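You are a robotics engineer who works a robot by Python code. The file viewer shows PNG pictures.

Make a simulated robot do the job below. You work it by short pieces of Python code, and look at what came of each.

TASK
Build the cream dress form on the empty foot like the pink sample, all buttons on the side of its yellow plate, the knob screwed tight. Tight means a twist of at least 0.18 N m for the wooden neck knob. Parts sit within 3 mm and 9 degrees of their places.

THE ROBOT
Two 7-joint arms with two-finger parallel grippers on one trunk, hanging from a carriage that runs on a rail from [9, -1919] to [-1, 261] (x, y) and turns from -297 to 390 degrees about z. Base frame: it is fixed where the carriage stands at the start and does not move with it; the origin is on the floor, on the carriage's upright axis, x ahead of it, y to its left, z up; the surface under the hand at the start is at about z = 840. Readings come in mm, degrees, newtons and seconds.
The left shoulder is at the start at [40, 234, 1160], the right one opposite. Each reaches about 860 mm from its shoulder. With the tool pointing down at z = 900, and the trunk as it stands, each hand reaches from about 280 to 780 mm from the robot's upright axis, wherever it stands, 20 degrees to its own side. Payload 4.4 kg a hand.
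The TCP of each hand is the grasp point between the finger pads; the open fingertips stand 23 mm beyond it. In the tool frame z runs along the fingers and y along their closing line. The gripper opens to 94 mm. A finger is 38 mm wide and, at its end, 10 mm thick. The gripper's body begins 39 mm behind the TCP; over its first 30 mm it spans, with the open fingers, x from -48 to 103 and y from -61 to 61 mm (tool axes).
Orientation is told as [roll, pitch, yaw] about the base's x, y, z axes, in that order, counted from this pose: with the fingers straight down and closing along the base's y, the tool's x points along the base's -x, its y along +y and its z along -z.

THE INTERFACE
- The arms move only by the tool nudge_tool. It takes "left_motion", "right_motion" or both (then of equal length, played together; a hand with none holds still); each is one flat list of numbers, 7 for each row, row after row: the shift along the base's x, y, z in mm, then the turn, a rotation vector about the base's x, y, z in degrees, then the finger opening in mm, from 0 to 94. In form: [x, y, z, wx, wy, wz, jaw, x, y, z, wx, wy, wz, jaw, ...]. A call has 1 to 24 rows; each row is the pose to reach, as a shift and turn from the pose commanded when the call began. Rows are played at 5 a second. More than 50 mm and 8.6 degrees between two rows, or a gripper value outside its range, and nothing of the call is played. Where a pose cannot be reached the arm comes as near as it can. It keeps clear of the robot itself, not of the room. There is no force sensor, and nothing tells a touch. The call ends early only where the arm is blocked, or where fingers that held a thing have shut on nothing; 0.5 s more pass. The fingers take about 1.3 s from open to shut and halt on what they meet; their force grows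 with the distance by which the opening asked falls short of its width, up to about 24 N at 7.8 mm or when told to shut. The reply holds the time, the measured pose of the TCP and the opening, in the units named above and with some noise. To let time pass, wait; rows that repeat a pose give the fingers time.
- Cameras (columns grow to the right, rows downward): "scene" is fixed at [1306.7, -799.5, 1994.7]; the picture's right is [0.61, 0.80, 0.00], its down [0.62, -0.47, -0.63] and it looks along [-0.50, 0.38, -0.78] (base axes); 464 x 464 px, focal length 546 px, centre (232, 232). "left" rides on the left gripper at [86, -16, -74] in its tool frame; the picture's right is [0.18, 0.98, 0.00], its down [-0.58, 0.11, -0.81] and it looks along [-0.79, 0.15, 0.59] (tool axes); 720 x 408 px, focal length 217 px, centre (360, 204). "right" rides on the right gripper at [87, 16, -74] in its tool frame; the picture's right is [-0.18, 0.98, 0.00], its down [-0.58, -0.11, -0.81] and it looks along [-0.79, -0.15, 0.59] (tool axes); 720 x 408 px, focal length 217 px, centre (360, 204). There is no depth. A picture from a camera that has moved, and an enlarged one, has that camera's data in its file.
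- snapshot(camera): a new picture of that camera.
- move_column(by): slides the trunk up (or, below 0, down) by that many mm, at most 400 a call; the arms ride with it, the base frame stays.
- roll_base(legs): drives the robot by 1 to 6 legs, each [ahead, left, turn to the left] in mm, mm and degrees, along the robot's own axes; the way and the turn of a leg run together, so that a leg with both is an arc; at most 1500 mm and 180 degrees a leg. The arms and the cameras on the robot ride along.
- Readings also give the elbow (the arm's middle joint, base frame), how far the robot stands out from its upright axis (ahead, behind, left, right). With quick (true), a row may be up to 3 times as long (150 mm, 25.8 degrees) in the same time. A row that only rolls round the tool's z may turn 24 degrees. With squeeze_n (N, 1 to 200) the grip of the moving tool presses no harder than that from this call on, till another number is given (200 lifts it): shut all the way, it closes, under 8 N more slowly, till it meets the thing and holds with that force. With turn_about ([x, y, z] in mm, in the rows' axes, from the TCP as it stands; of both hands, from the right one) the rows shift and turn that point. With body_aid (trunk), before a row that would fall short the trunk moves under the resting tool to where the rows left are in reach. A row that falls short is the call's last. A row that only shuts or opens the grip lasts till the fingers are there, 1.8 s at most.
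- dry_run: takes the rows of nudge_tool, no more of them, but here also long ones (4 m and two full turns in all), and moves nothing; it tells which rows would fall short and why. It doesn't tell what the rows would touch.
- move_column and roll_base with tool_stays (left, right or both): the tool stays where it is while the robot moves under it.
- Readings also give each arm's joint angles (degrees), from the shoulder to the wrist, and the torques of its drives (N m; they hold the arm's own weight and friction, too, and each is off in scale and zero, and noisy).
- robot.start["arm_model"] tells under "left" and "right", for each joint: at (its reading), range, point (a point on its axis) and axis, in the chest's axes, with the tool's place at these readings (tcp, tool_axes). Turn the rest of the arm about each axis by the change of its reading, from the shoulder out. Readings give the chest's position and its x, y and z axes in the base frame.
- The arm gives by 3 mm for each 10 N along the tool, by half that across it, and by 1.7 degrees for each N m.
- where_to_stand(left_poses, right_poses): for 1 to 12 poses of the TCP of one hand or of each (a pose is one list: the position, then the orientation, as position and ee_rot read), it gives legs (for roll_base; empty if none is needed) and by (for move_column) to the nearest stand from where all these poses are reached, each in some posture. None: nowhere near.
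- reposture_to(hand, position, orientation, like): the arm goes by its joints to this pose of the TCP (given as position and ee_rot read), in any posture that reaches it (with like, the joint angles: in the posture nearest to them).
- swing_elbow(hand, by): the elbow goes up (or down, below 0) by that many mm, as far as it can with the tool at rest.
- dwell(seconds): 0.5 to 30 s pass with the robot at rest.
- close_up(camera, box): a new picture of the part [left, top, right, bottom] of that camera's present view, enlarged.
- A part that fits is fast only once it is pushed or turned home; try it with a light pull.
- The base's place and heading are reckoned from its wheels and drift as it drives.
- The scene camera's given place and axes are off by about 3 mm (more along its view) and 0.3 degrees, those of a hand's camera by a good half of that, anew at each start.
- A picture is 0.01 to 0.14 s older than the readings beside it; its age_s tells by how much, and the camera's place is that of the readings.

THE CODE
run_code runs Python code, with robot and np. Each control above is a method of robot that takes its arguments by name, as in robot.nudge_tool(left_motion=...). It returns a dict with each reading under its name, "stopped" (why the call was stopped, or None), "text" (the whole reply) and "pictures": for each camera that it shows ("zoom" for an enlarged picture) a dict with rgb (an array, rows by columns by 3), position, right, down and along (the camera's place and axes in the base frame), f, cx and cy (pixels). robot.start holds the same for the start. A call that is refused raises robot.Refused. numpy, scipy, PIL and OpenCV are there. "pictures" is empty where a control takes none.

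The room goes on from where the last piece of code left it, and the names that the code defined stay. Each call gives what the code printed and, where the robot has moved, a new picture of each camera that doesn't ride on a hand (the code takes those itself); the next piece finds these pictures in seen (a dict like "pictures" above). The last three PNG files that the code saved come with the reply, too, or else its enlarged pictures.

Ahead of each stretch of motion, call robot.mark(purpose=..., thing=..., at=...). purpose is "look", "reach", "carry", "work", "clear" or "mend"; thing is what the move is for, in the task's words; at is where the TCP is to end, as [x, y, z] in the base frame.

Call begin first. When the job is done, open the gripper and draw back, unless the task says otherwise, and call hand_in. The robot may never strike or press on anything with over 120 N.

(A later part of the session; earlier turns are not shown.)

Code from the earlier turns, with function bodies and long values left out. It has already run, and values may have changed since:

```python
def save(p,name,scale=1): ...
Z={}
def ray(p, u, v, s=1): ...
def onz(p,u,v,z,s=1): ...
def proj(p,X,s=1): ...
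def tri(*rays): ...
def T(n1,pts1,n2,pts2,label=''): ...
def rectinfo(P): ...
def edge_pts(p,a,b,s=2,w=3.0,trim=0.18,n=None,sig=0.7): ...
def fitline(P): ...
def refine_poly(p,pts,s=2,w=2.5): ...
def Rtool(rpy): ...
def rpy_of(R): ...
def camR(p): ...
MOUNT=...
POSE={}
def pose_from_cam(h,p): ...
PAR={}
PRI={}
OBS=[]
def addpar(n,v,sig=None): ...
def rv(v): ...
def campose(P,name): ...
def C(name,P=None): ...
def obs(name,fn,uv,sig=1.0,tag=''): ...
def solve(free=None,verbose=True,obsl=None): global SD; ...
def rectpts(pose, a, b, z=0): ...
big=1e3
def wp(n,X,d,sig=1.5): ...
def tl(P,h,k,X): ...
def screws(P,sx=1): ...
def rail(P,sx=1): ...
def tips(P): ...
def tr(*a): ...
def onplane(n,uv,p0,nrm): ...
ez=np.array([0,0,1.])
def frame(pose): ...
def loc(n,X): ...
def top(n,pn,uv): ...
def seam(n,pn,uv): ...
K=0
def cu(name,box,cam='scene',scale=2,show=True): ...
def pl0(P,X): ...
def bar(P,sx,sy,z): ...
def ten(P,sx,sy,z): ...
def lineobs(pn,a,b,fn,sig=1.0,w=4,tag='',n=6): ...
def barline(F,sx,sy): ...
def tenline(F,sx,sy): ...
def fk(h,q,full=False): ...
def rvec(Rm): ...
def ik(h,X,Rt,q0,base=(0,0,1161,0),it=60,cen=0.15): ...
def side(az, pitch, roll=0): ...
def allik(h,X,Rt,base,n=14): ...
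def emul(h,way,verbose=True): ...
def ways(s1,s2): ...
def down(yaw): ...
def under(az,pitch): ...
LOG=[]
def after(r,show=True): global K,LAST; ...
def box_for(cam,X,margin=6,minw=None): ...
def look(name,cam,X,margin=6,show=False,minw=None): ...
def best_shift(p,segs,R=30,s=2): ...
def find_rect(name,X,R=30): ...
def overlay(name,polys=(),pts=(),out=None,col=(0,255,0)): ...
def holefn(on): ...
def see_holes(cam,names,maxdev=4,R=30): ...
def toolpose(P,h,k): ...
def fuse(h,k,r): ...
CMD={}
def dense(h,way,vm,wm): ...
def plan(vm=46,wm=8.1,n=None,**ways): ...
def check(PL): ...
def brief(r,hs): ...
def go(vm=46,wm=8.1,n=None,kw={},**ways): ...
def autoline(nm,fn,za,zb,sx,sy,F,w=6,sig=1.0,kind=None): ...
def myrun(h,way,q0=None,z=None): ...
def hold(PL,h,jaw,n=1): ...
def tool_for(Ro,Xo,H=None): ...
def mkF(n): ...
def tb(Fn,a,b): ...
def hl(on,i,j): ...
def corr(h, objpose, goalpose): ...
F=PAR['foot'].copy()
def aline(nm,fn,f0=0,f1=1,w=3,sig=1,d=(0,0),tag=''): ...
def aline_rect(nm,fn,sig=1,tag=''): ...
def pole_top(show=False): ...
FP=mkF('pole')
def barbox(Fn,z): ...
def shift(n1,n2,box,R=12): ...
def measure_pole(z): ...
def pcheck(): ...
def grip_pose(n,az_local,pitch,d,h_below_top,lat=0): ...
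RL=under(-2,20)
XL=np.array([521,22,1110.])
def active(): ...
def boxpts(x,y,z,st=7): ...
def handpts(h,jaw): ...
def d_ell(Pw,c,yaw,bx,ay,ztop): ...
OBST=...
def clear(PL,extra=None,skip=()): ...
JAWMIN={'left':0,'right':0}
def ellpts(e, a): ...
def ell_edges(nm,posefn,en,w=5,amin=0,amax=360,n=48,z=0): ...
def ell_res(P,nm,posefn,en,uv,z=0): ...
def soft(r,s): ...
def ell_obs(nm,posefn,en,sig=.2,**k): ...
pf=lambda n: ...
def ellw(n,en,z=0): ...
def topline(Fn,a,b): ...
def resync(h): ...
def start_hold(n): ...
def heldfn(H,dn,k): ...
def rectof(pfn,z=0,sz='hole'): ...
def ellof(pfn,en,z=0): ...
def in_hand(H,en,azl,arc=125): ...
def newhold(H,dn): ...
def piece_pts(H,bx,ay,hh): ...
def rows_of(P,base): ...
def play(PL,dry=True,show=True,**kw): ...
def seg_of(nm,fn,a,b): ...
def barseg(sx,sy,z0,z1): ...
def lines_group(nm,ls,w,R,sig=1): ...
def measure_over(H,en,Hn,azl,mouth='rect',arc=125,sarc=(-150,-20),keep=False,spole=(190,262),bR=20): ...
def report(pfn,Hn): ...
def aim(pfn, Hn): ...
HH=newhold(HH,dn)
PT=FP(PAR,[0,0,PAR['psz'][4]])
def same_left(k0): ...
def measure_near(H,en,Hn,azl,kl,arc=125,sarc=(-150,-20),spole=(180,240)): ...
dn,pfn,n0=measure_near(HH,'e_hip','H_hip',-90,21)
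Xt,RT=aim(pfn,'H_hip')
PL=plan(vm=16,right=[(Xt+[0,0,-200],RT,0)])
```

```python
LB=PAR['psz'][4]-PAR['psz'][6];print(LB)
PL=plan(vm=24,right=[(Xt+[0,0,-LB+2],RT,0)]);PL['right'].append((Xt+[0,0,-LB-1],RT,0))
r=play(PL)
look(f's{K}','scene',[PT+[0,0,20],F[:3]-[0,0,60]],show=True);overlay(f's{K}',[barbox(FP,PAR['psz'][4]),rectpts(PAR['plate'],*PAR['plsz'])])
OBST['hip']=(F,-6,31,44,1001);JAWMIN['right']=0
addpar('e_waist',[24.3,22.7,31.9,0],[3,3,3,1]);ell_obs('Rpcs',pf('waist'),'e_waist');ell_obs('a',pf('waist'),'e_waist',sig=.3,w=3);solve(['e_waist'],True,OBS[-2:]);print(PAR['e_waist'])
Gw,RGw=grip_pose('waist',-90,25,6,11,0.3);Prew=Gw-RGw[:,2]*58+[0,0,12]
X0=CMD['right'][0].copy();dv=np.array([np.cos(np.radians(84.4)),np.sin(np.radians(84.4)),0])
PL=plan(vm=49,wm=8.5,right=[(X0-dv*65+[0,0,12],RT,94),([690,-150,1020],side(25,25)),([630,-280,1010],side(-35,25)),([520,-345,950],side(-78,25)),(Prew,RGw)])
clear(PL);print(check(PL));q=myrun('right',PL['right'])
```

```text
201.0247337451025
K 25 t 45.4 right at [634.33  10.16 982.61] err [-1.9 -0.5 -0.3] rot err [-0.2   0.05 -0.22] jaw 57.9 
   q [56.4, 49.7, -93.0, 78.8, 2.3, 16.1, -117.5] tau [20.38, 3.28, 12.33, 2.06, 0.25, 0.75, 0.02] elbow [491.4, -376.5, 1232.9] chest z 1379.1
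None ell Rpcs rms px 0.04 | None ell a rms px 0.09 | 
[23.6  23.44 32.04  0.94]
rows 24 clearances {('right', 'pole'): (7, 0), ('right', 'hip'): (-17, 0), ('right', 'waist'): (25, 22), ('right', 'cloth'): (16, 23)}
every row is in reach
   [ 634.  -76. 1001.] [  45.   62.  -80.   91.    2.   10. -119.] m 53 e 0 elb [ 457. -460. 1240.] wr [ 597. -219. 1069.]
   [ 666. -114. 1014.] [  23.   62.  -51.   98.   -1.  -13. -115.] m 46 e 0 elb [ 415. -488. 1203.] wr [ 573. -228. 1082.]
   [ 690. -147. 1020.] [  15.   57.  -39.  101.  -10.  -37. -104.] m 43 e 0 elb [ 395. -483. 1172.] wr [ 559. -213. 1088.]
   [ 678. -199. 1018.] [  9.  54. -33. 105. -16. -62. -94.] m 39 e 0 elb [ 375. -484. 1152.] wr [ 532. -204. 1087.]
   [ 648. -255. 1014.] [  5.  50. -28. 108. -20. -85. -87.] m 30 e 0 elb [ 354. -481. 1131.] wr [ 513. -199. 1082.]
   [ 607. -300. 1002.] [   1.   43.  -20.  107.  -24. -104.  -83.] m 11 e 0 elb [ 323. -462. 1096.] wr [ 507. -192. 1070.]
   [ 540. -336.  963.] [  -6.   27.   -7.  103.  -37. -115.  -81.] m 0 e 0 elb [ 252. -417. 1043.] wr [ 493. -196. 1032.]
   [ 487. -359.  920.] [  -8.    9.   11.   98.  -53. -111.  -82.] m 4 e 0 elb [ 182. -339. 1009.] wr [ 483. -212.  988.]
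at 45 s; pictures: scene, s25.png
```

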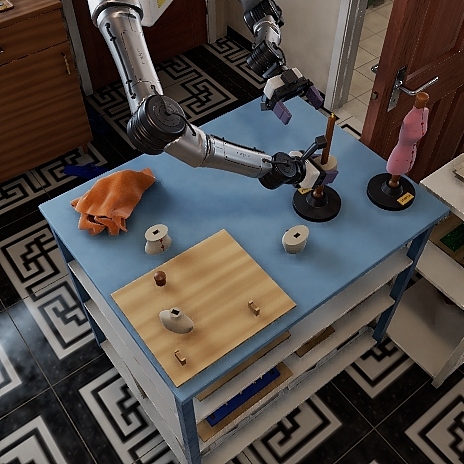

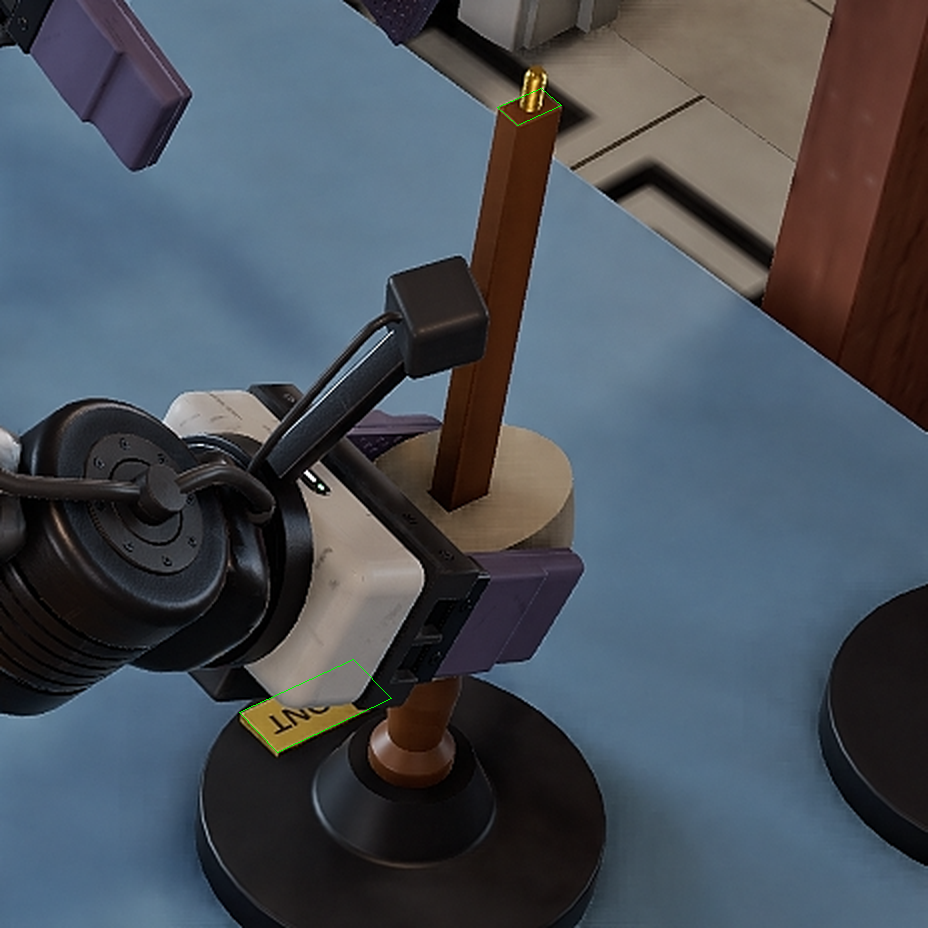

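```python
def release(thing,back=62,up=10,jaw=82):
    X0,Rr=CMD['right'][0].copy(),CMD['right'][1]
    E=X0-dv*back+[0,0,up];robot.mark(purpose='clear',thing=thing,at=[float(v) for v in E])
    return play({'right':[(X0,Rr,jaw),(X0+(E-X0)*.3,Rr,jaw),(E,Rr,jaw)]})
r=release('hip piece of the cream dress form')
look(f'r{K}hip','right',[F[:3]+[0,0,60],F[:3]+[0,0,140]],40,show=True)
PL=plan(vm=49,wm=8.5,right=[([642,-85,1002],side(74,25),82),([690,-150,1020],side(25,25)),([630,-280,1010],side(-35,25)),([520,-345,950],side(-78,25)),(Prew,RGw)])
m=clear(PL)
if m>=10:
    robot.mark(purpose='reach',thing='waist piece of the cream dress form',at=[float(v) for v in Gw])
    r=play(PL);save(Z[f'right{K}'],'r.png',2)
    look(f's{K}','scene',[PT+[0,0,20],F[:3]-[0,0,60]]);overlay(f's{K}',[barbox(FP,PAR['psz'][4]),rectpts(PAR['plate'],*PAR['plsz']),ellw('pole','e_hip',PAR['psz'][6]+50.3)])
```

```text
K 26 t 47.1 right at [627.81 -50.84 993.97] err [-2.37  0.2   1.06] rot err [-0.13  0.02 -0.25] jaw 82.2 
   q [55.3, 58.3, -93.3, 85.3, 5.3, 18.3, -121.6] tau [18.12, 4.93, 11.19, 1.94, 0.3, 0.67, 0.09] elbow [481.1, -428.0, 1250.6] chest z 1380.8
rows 22 clearances {('right', 'hip'): (21, 0), ('right', 'waist'): (23, 20), ('right', 'cloth'): (22, 21)}
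K 27 t 52.0 right at [ 487.09 -358.91  919.69] err [-0.24  0.11 -0.28] rot err [ 0.09 -0.18 -0.2 ] jaw 82.2 
   q [-4.7, -1.3, 21.6, 97.7, -64.5, -99.9, -88.2] tau [6.45, 2.32, -0.15, 7.33, -1.03, -0.04, 0.09] elbow [161.7, -277.9, 1004.7] chest z 1380.3
at 52 s; pictures: scene, r26hip.png, r.png, s27.png
```

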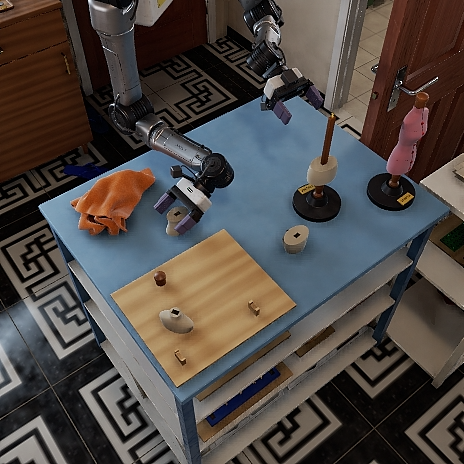

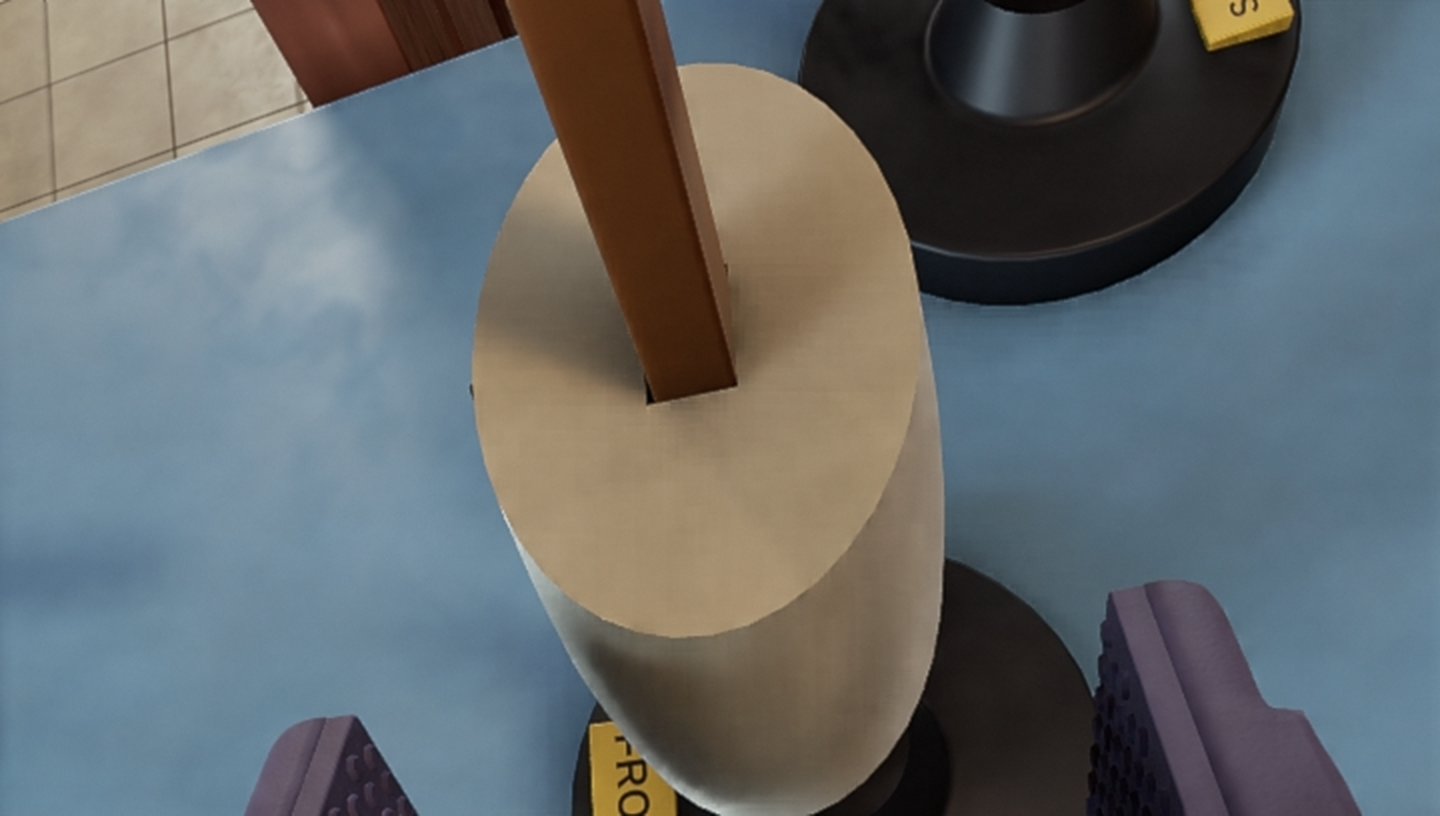

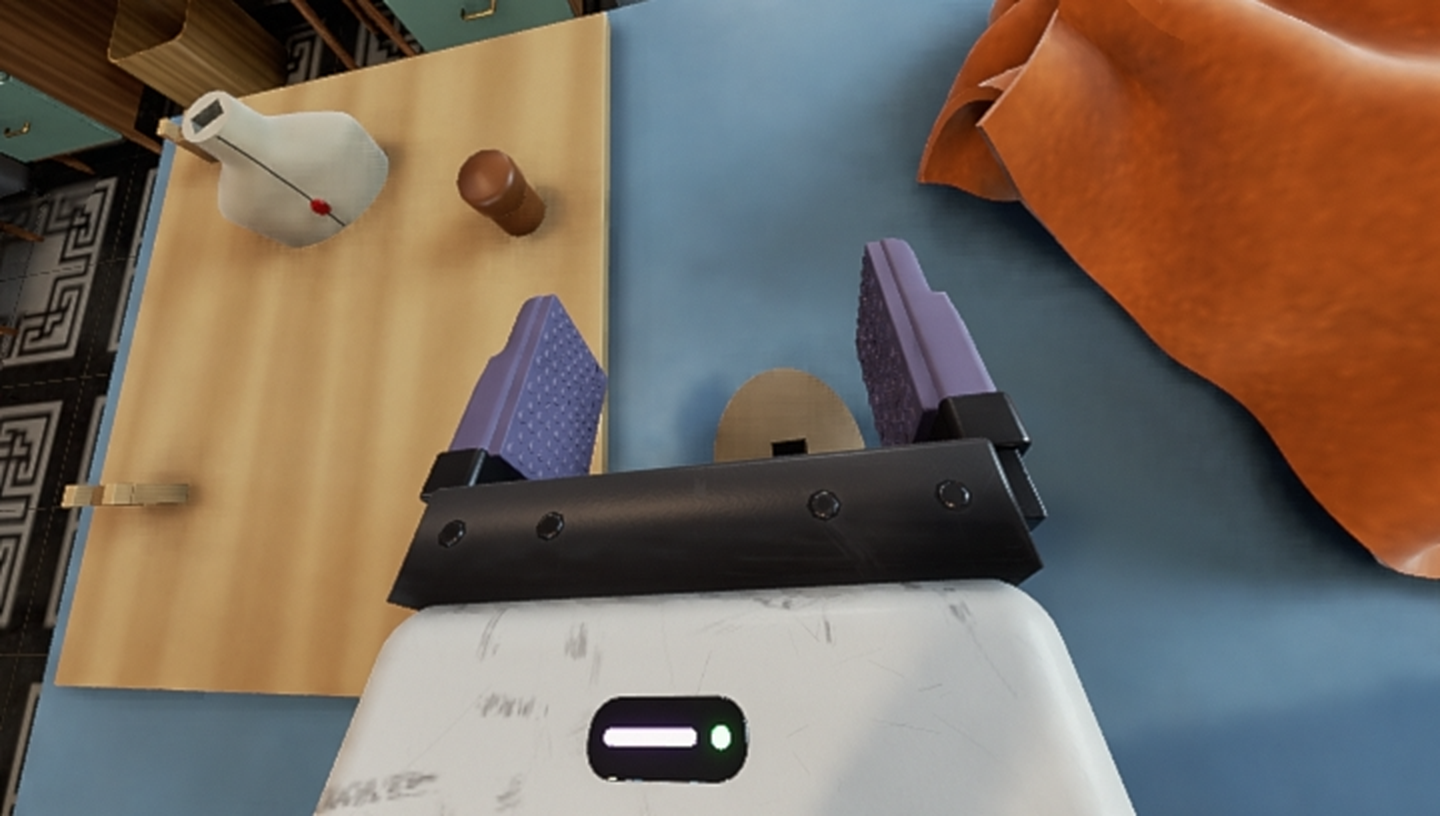

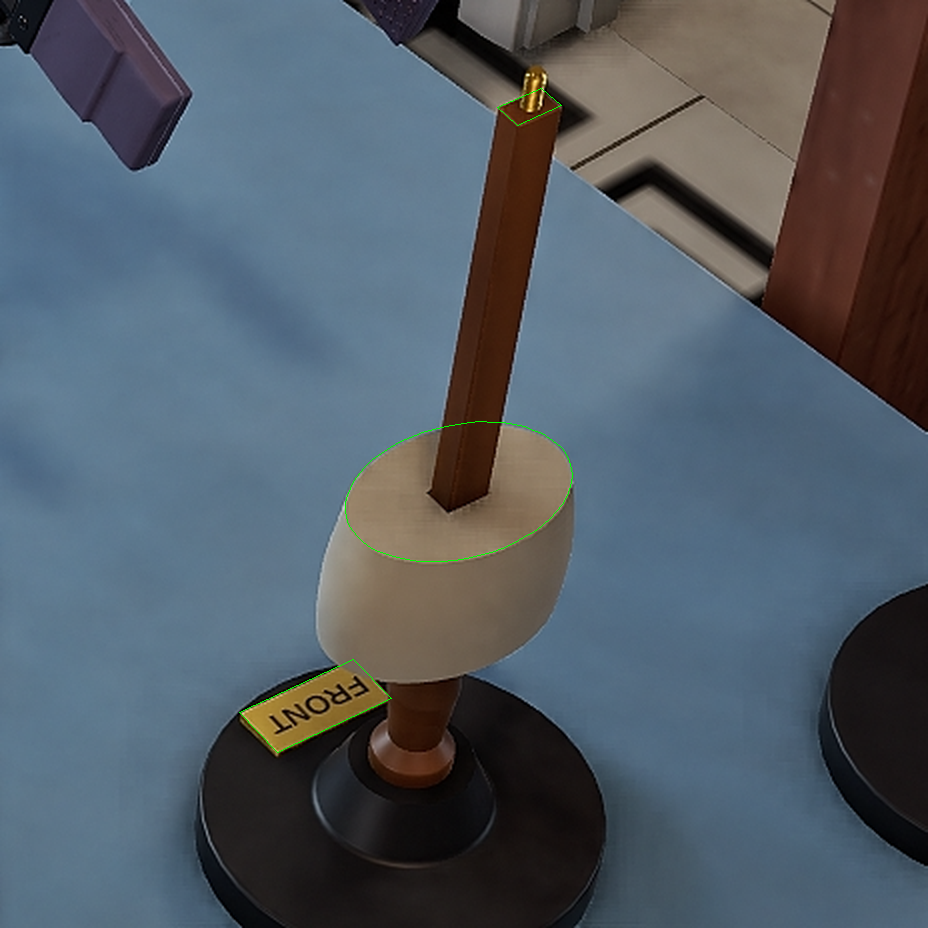

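```python
look('s27w','scene',[[480,-360,880]],show=True)
overlay('s27w',[ellw('waist','e_waist')])
cu('r27w',[330,170,460,243],'right')
save(Z['left27'],'l.png',2)
print(LAST['text'])
```

```text
time: 52.0
left_position: [519.8, 22.2, 1109.7]
left_ee_rot: [-0.2, -69.8, -1.7]
left_grip_width: 93.9
left_joint angles: [38.9, 0.9, -69.0, 95.6, -11.2, -54.8, 50.6]
left_joint torques: [24.55, -7.38, 6.2, 4.47, -0.65, 0.69, 0.0]
left_elbow: [122.1, 233.2, 1092.7]
right_position: [488.0, -359.0, 920.5]
right_ee_rot: [-0.5, 64.9, 91.2]
right_grip_width: 82.2
right_joint angles: [-4.7, -1.3, 21.6, 97.7, -64.5, -99.9, -88.2]
right_joint torques: [6.45, 2.32, -0.15, 7.33, -1.03, -0.04, 0.09]
right_elbow: [161.7, -277.9, 1004.7]
right joints allow a turn about the tool's z of: [140.0, -90.0]
trunk travel left (down, up): [-517.0, 253.0]
robot x, y, heading: [-1.0, -100.1, 33.1]
stands out: [558.0, 94.0, 301.0, 534.0]
chest position: [-0.4, -100.8, 1380.3]
chest axes: [[0.8368, 0.5475, -0.0001], [-0.5475, 0.8368, 0.0], [0.0001, 0.0, 1.0]]
at 52 s; pictures: s27w.png, r27w.png, l.png
```

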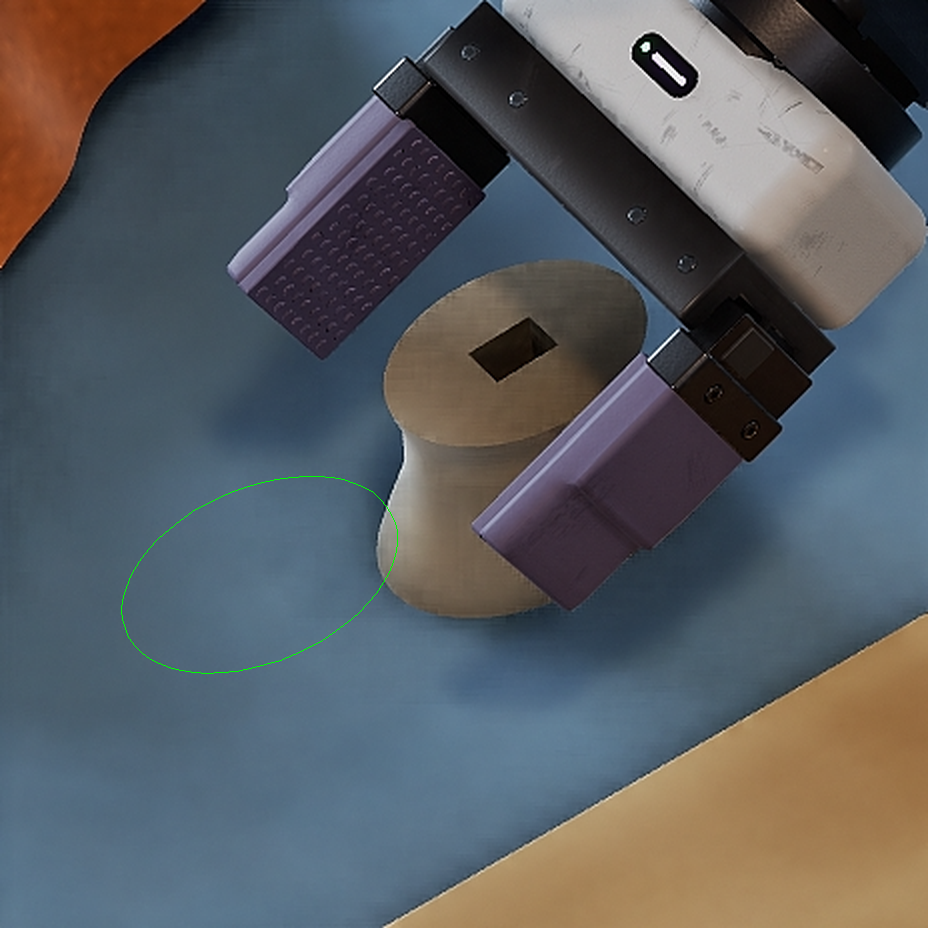

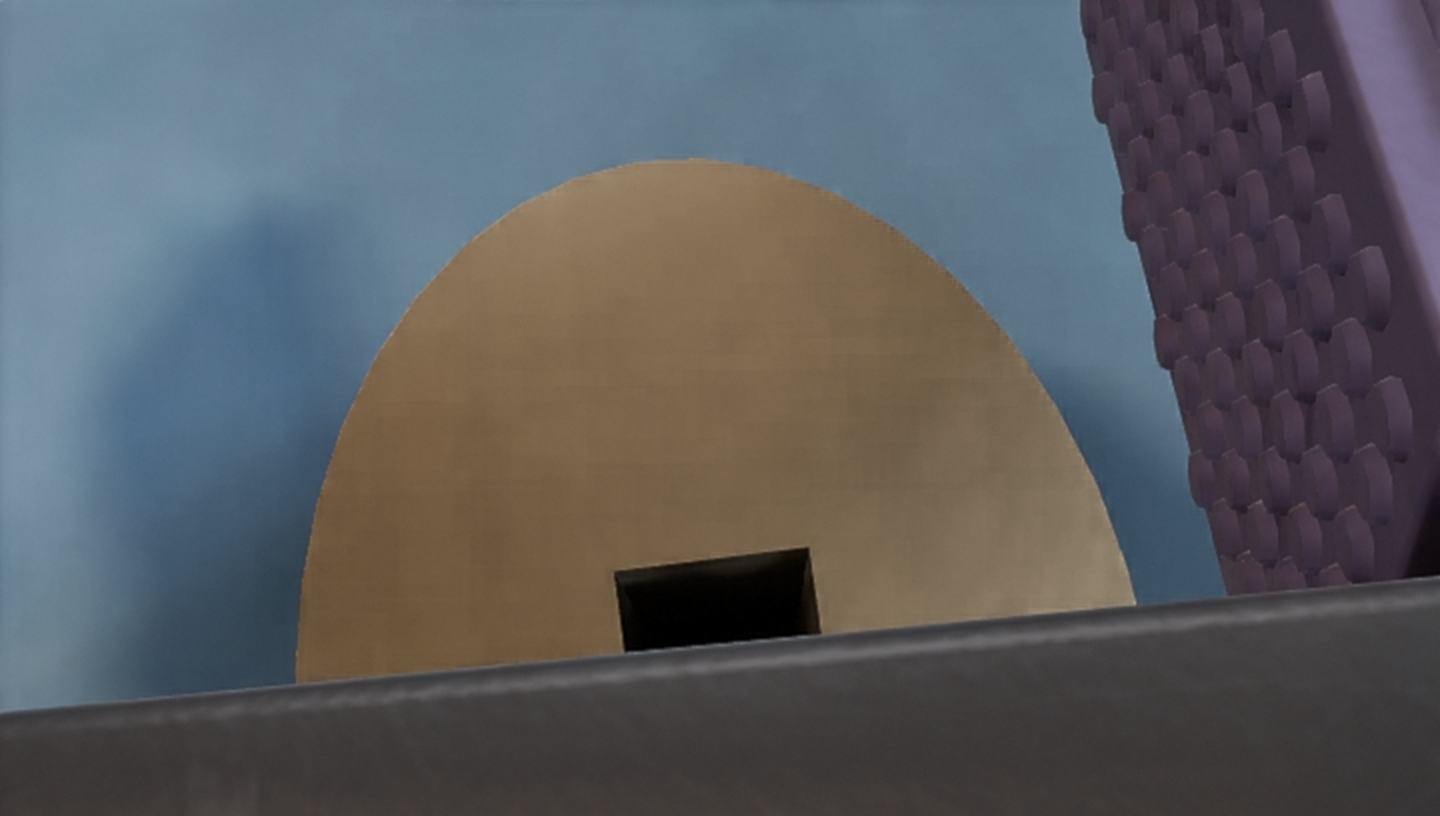

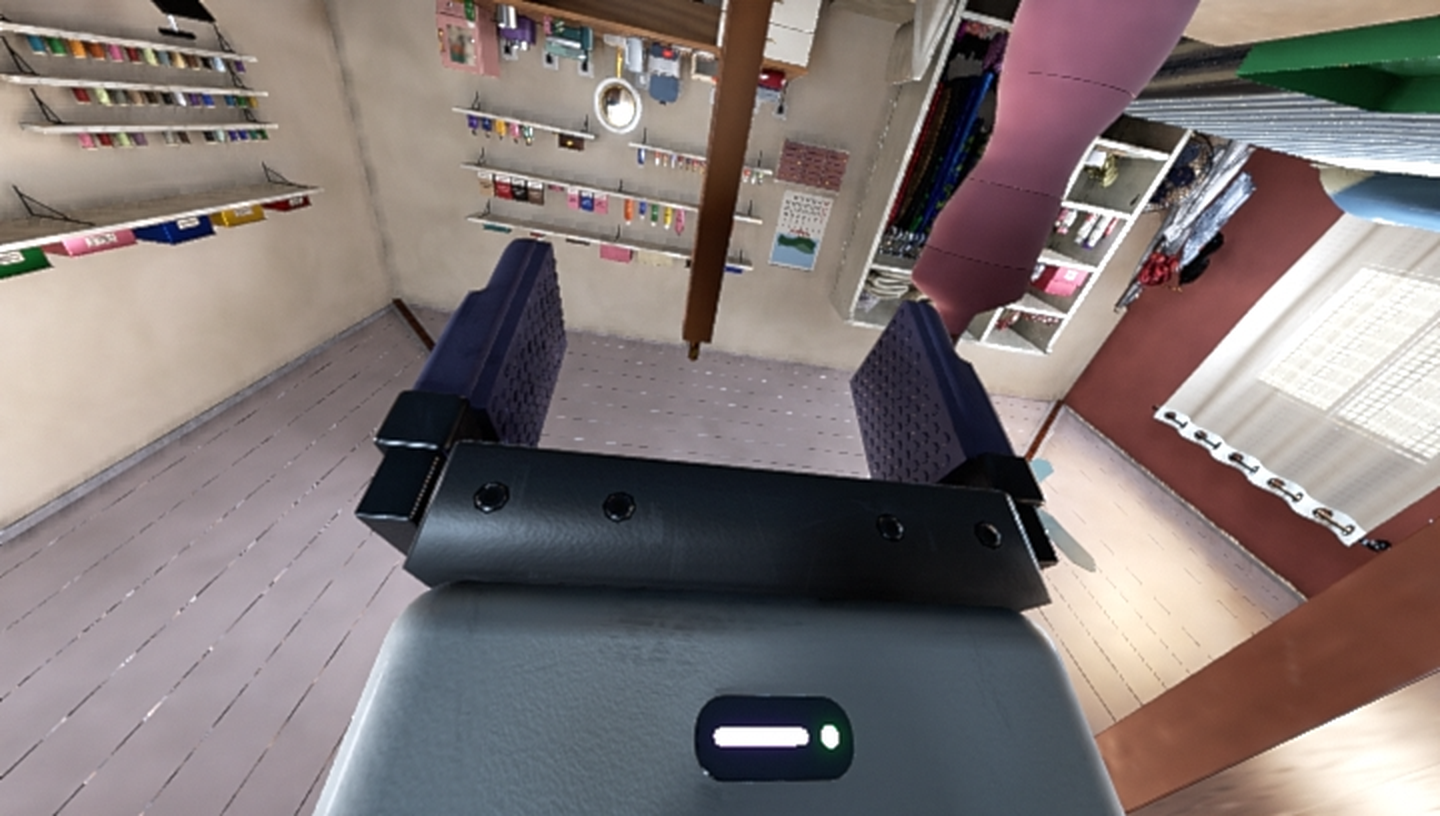

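```python
c=onplane('s27w',[(513,349)],PAR['waist'][:3],ez)[0];print(c)
addpar('waist2',list(c)+[2,0,0],[big,big,1,big,1,1]);n0=len(OBS)
obs('s27w',holefn('waist2'),refine_poly(Z['s27w'],[(468,353),(529,316),(558,345),(496,382)]),.8,'w2')
obs('s27w',lambda P:tl(P,'right',27,screws(P)),[(686.5,263.5),(637,215.5),(518,99.5),(469.5,52)],1,'scr')
obs('r27w',lambda P:holefn('waist2')(P)[[3,0]],[(613,571),(809,546)],1.5,'w2')
see_holes('right',['sh'])
solve(['waist2',('n','right',K)],True,OBS[n0:])
ell_obs('s27w',pf('waist2'),'e_waist',sig=.3,w=3,amin=60,amax=330);uv=ell_obs('r27w',pf('waist2'),'e_waist',amin=-170,amax=-10)
solve(['waist2',('n','right',K)],True,OBS[n0:]);print(PAR['waist2'],PAR['waist'],toolpose(PAR,'right',K)[1]-CMD['right'][0])
overlay('r27w',[ellw('waist2','e_waist')],uv)
def scene_check(names):
    for on in names:
        nm=f's{K}_{on}';X=holefn(on)(PAR);look(nm,'scene',X);q,d,dev=find_rect(nm,X,25);print(on,'scene shift px',(q-proj(C(nm),X,2)).mean(0),round(dev,1))
scene_check(['chest','sh'])
OBST['waist']=(PAR['waist2'],2,25,33,895)
resync('right')
Gw,RGw=grip_pose('waist2',-90,25,6,11,0.5);print(Gw);X0=CMD['right'][0]
PL=plan(vm=16,right=[([Gw[0]+1,Gw[1]+8,X0[2]-4],RGw,82),(Gw+[0,4,12],RGw,80),(Gw,RGw,76)]);clear(PL);print(check(PL))
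```

```text
[ 469.57 -338.59  894.46]
right27_sh [18  8] 0.6
s27w w2 rms px 1.19 | s27w scr rms px 1.19 | r27w w2 rms px 2.79 | right27_sh sh rms px 0.44 | 
s27w w2 rms px 0.7 | s27w scr rms px 1.65 | r27w w2 rms px 2.53 | right27_sh sh rms px 0.53 | None ell s27w rms px 0.22 | None ell r27w rms px 0.09 | 
[ 468.75 -337.87  893.08    3.6    -0.36    0.27] [ 488.95 -417.57  894.46    1.88    0.      0.  ] [-0.29 -1.05  0.35]
chest scene shift px [ 0.05 -0.08] 0.2
sh scene shift px [0.12 0.08] 0.4
[ 468.82 -331.92  882.05]
rows 7 clearances {('right', 'waist'): (6, 0), ('right', 'cloth'): (13, 6), ('right', 'table'): (14, 6)}
every row is in reach
at 52 s; pictures: scene, r27w.png
```

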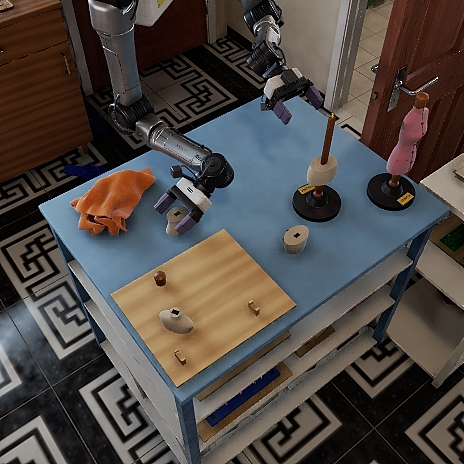

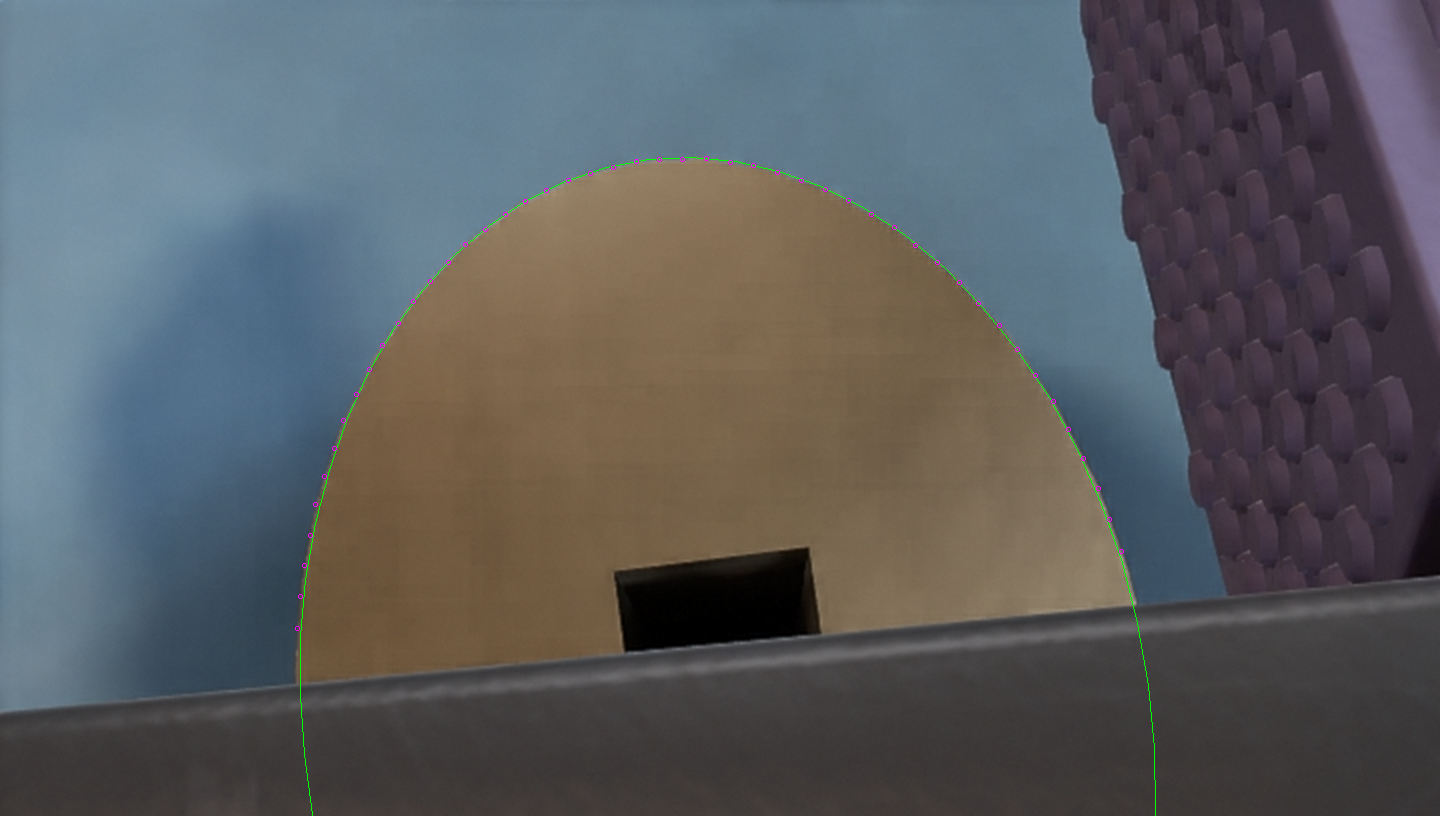

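```python
look('s27w2','scene',[[480,-360,880]]);cu('r27w2',[330,170,460,243],'right',show=False)
print(shift('s27w','s27w2',[450,300,580,400]),shift('r27w','r27w2',[560,500,860,620]),Z['s27w2']['age_s'])
for o in OBS[n0:]:
    if o[0]: print(o[0],o[4],(proj(C(o[0]),o[1](PAR),2)-o[2]).ravel())
PRI['waist2'][1][2:]=[5,big,5,5]
solve(['waist2',('n','right',K)],True,OBS[n0:]);print(PAR['waist2'],SD['waist2'],PAR[('n','right',K)])
PRI['waist2'][1][2:]=[5,big,.05,.05];obs(None,lambda P:P['waist2'][2]-P['waist'][2],[0],.1,'samez')
solve(active(),False);solve(['waist2'],True,OBS[n0:])
for k in ['scene','right','e_waist','waist','waist2','pole',('n','right',K)]: print(k,PAR[k])
```

```text
(array([-0.  , -0.01]), 1.0) (array([0.01, 0.  ]), 1.0) 0.091
s27w w2 [ 0.94  0.15  0.55 -0.14  0.33  0.17  1.6  -0.15]
s27w scr [-1.95  0.66 -2.39  0.02 -2.68 -0.15 -2.06  0.72]
r27w w2 [ 3.15 -2.55 -2.11 -2.19]
right27_sh sh [ 0.34  0.43 -0.46 -0.77 -0.21 -0.14 -0.02  1.04]
s27w w2 rms px 0.72 | s27w scr rms px 1.64 | r27w w2 rms px 2.52 | right27_sh sh rms px 0.53 | None ell s27w rms px 0.22 | None ell r27w rms px 0.1 | 
[ 468.71 -337.85  893.03    3.64   -0.42    0.32] [0.14 0.09 0.19 0.34 0.27 0.31] [-0.16  0.09  0.25 -0.08 -1.14  0.6 ]
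s27w w2 rms px 0.61 | s27w scr rms px 1.64 | r27w w2 rms px 2.36 | right27_sh sh rms px 0.6 | None ell s27w rms px 0.21 | None ell r27w rms px 0.06 | None samez rms px 0.2 | 
scene [-0.19  0.26 -0.1  -0.62  0.47 -4.18]
right [-0.08  0.05  0.17  1.16  0.05 -0.57]
e_waist [23.59 23.54 31.99  0.98]
waist [ 489.2  -417.28  893.91    1.86    0.      0.  ]
waist2 [ 469.71 -338.02  893.7     3.2    -0.     -0.  ]
pole [636.71  18.57 854.23  -5.33   0.15  -0.08]
('n', 'right', 27) [-0.04  0.19  0.2   0.48 -1.17  0.95]
at 52 s; pictures: 275_zoom.png, 276_zoom.png
```

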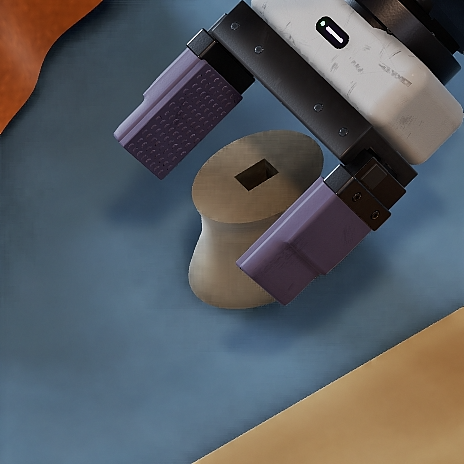

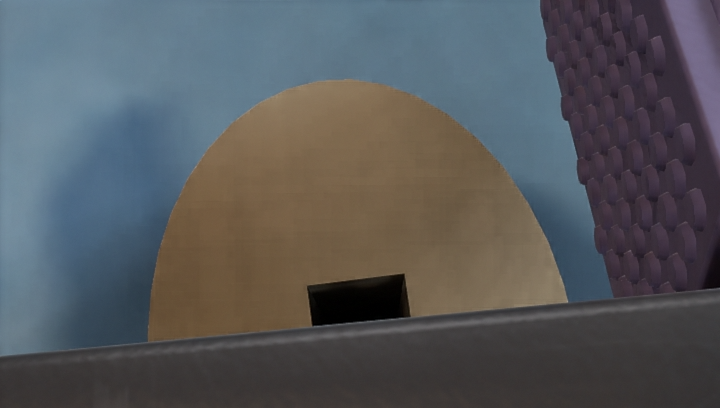

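```python
A=[];B=[]
for k,r in LOG:
    if k>=18:
        Rt,t=pose_from_cam('left',Z[f'left{k}']);A.append(np.r_[rvec(Rt@RL.T),t-XL]);B.append(np.r_[rvec(Rtool(r['left_ee_rot'])@RL.T),np.array(r['left_position'])-XL])
print('cam',np.mean(A,0),np.std(A,0));print('read',np.mean(B,0),np.std(B,0))
for h in MOUNT:
    D=[]
    for k,r in LOG:
        Rt,t=pose_from_cam(h,Z[f'{h}{k}']);D.append(np.r_[rvec(Rt.T@Rtool(r[h+'_ee_rot'])),Rt.T@(np.array(r[h+'_position'])-t)])
    print(h,'reading - cam, tool axes',np.mean(D,0),np.std(D,0))
for n in ['right27','r27w','r27w2','right27_sh']:
    Rt,t=pose_from_cam('right',Z[n]);print(n,t,rvec(Rt@POSE[('right',27)][0].T))
for k in PRI:
    if k[0]=='n': PRI[k][1][:3]=.13
solve(active(),False);solve(['waist2'],True,OBS[n0:])
for k in ['scene','right','left','e_waist','waist','waist2','pole',('n','right',K)]: print(k,PAR[k])
```

```text
cam [-0.01  0.14 -0.01  0.01  0.32  0.96] [0.03 0.01 0.02 1.   0.2  0.75]
read [-0.07  0.1   0.07 -1.15  0.18 -0.36] [0.02 0.04 0.07 0.09 0.09 0.09]
left reading - cam, tool axes [-0.12 -0.09 -0.08  0.52 -0.   -0.3 ] [0.08 0.06 0.05 1.22 0.83 0.72]
right reading - cam, tool axes [ 0.05 -0.01  0.    0.15  0.03  0.4 ] [0.11 0.08 0.06 1.55 1.15 0.98]
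right27 [ 486.3  -358.48  918.87] [-0.01  0.02  0.04]
r27w [ 486.3  -358.48  918.87] [-0.01  0.02  0.04]
r27w2 [ 486.3  -358.48  918.87] [-0.01  0.02  0.04]
right27_sh [ 486.3  -358.48  918.87] [-0.01  0.02  0.04]
s27w w2 rms px 0.45 | s27w scr rms px 1.28 | r27w w2 rms px 2.26 | right27_sh sh rms px 0.85 | None ell s27w rms px 0.19 | None ell r27w rms px 0.06 | None samez rms px 0.15 | 
scene [-0.18  0.26 -0.13 -0.61  0.57 -4.26]
right [-0.07  0.06  0.17  1.12  0.09 -0.52]
left [ 0.   -0.08 -0.11 -1.45 -1.37 -1.66]
e_waist [23.59 23.54 32.    0.98]
waist [ 489.32 -417.12  893.76    1.86    0.      0.  ]
waist2 [ 469.8  -337.95  893.61    3.17   -0.     -0.  ]
pole [636.78  18.73 854.34  -5.34   0.16  -0.1 ]
('n', 'right', 27) [-0.14  0.29  0.23  0.57 -1.12  0.93]
at 52 s; pictures: none, as the robot has not moved
```

```python
print(np.array(A));print(np.array(B))
ob27=OBS[n0:];del OBS[n0:]
solve([k for k in active() if k!='waist2'],False);print(PAR['scene'],PAR['right'],PAR['pole'],PAR['waist'])
for drop in [None,'scr','sh','s27w','r27w']:
    ol=[o for o in ob27 if not(drop and (o[4]==drop or (o[0]==drop and o[4]=='w2') or o[4]=='ell '+drop))]
    print('drop',drop);solve(['waist2',('n','right',K)],True,ol);print(PAR['waist2'],PAR[('n','right',K)])
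```

```text
[[-0.05  0.11  0.04  0.57  0.05  1.33]
 [ 0.01  0.14 -0.02  0.52  0.29  1.28]
 [ 0.02  0.14 -0.01  0.51  0.39  1.3 ]
 [ 0.01  0.13 -0.02  0.61  0.19  1.4 ]
 [ 0.02  0.15 -0.01  0.43  0.39  1.27]
 [ 0.01  0.13 -0.02  0.51  0.18  1.4 ]
 [ 0.01  0.15 -0.02  0.43  0.29  1.27]
 [ 0.01  0.13 -0.02  0.51  0.19  1.4 ]
 [-0.04  0.15 -0.02 -2.07  0.83 -0.64]
 [-0.06  0.13 -0.02 -1.89  0.45 -0.41]]
[[-0.1   0.1   0.22 -1.    0.   -0.4 ]
 [-0.1   0.1   0.02 -1.1   0.2  -0.3 ]
 [-0.07  0.1   0.01 -1.1   0.3  -0.3 ]
 [-0.07  0.1   0.11 -1.1   0.1  -0.3 ]
 [-0.07  0.1   0.01 -1.2   0.3  -0.4 ]
 [-0.07  0.1   0.01 -1.1   0.2  -0.3 ]
 [-0.07  0.1   0.01 -1.3   0.2  -0.4 ]
 [-0.07  0.    0.11 -1.1   0.1  -0.3 ]
 [-0.03  0.1   0.11 -1.3   0.2  -0.6 ]
 [-0.06  0.2   0.11 -1.2   0.2  -0.3 ]]
[-0.21  0.2  -0.06  0.59 -0.32 -4.55] [-0.07  0.01  0.17  1.22  0.19 -0.55] [636.55  18.31 854.32  -5.37   0.09  -0.06] [ 488.98 -417.45  894.42    1.86    0.      0.  ]
drop None
s27w w2 rms px 0.52 | s27w scr rms px 1.67 | r27w w2 rms px 2.54 | right27_sh sh rms px 1.0 | None ell s27w rms px 0.21 | None ell r27w rms px 0.09 | None samez rms px 0.23 | 
[ 469.49 -338.28  894.19    3.09   -0.      0.  ] [-0.12  0.39  0.28  0.95 -1.64  1.56]
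drop scr
s27w w2 rms px 0.26 | r27w w2 rms px 1.68 | right27_sh sh rms px 0.4 | None ell s27w rms px 0.18 | None ell r27w rms px 0.06 | None samez rms px 0.11 | 
[ 469.58 -338.46  894.31    3.2     0.     -0.  ] [ 0.07  0.09  0.35  0.94 -2.2   0.72]
drop sh
s27w w2 rms px 0.36 | s27w scr rms px 1.08 | r27w w2 rms px 2.18 | None ell s27w rms px 0.19 | None ell r27w rms px 0.07 | None samez rms px 0.08 | 
[ 469.62 -338.41  894.34    3.11   -0.01   -0.  ] [-0.52  0.09  0.13  0.9  -1.69  1.65]
drop s27w
s27w scr rms px 0.38 | r27w w2 rms px 1.68 | right27_sh sh rms px 0.38 | None ell r27w rms px 0.05 | None samez rms px 0.03 | 
[ 469.15 -336.85  894.39    3.53    0.01    0.  ] [-0.01  0.03  0.15  0.47 -0.65  0.73]
drop r27w
s27w w2 rms px 0.25 | s27w scr rms px 0.4 | right27_sh sh rms px 0.42 | None ell s27w rms px 0.17 | None samez rms px 0.0 | 
[ 469.67 -338.54  894.42    2.96   -0.     -0.  ] [-0.04 -0.04  0.15  0.31 -0.56  0.46]
at 52 s; pictures: none, as the robot has not moved
```

```python
robot.mark(purpose='reach',thing='waist piece of the cream dress form',at=[float(v) for v in Gw])
Gw,RGw=grip_pose('waist2',-90,25,6,11,0.5)
PL=plan(vm=25,right=[(Gw+[-1,18,41],RGw,82)]);clear(PL)
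r=play(PL)
def locate(n,en,azl,cam_arc=120,sarc=None):
    n0=len(OBS);nm=f'r{K}{n}';look(nm,'right',ellw(n,en),12)
    q,d,dev=find_rect(nm,holefn(n)(PAR),30);print(nm,d,round(dev,1));obs(nm,holefn(n),q,.8,'hole')
    s=f's{K}{n}';look(s,'scene',PAR[n][:3]);q,d,dev=find_rect(s,holefn(n)(PAR),15);print(s,d,round(dev,1))
    if dev<2.5: obs(s,holefn(n),q,.8,'hole')
    z0=PAR[n][2];obs(None,lambda P:P[n][2]-z0,[0],.3,'z')
    solve([n,('n','right',K)],False,OBS[n0:]);uv=ell_obs(nm,pf(n),en,amin=azl-cam_arc,amax=azl+cam_arc)
    solve([n,('n','right',K)],True,OBS[n0:]);print(PAR[n],'tool-cmd',toolpose(PAR,'right',K)[1]-CMD['right'][0],PAR[('n','right',K)])
    overlay(nm,[ellw(n,en),holefn(n)(PAR)],uv);overlay(s,[ellw(n,en),holefn(n)(PAR)]);return n0
n0=locate('waist2','e_waist',-90,100)
```

```text
rows 2 clearances {('right', 'waist'): (6, 0), ('right', 'cloth'): (21, 0)}
K 28 t 52.9 right at [ 468.62 -312.84  925.67] err [-0.24  1.67  1.25] rot err [ 0.21 -0.26 -0.25] jaw 82.2 
   q [-3.9, -8.0, 20.2, 99.9, -71.1, -99.7, -89.0] tau [7.3, -0.53, -1.29, 7.38, -1.06, -0.08, -0.06] elbow [145.3, -237.7, 1008.6] chest z 1379.7
r28waist2 [18 42] 3.7
s28waist2 [ 14 -10] 0.4
r28waist2 hole rms px 2.43 | s28waist2 hole rms px 0.2 | None z rms px 0.13 | None ell r28waist2 rms px 0.12 | 
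[ 468.69 -334.35  894.29    3.2    -0.01   -0.02] tool-cmd [0.49 1.61 1.18] [ 0.02  0.03  0.    0.73 -0.06 -0.07]
at 53 s; pictures: scene, r28waist2.png, s28waist2.png
```

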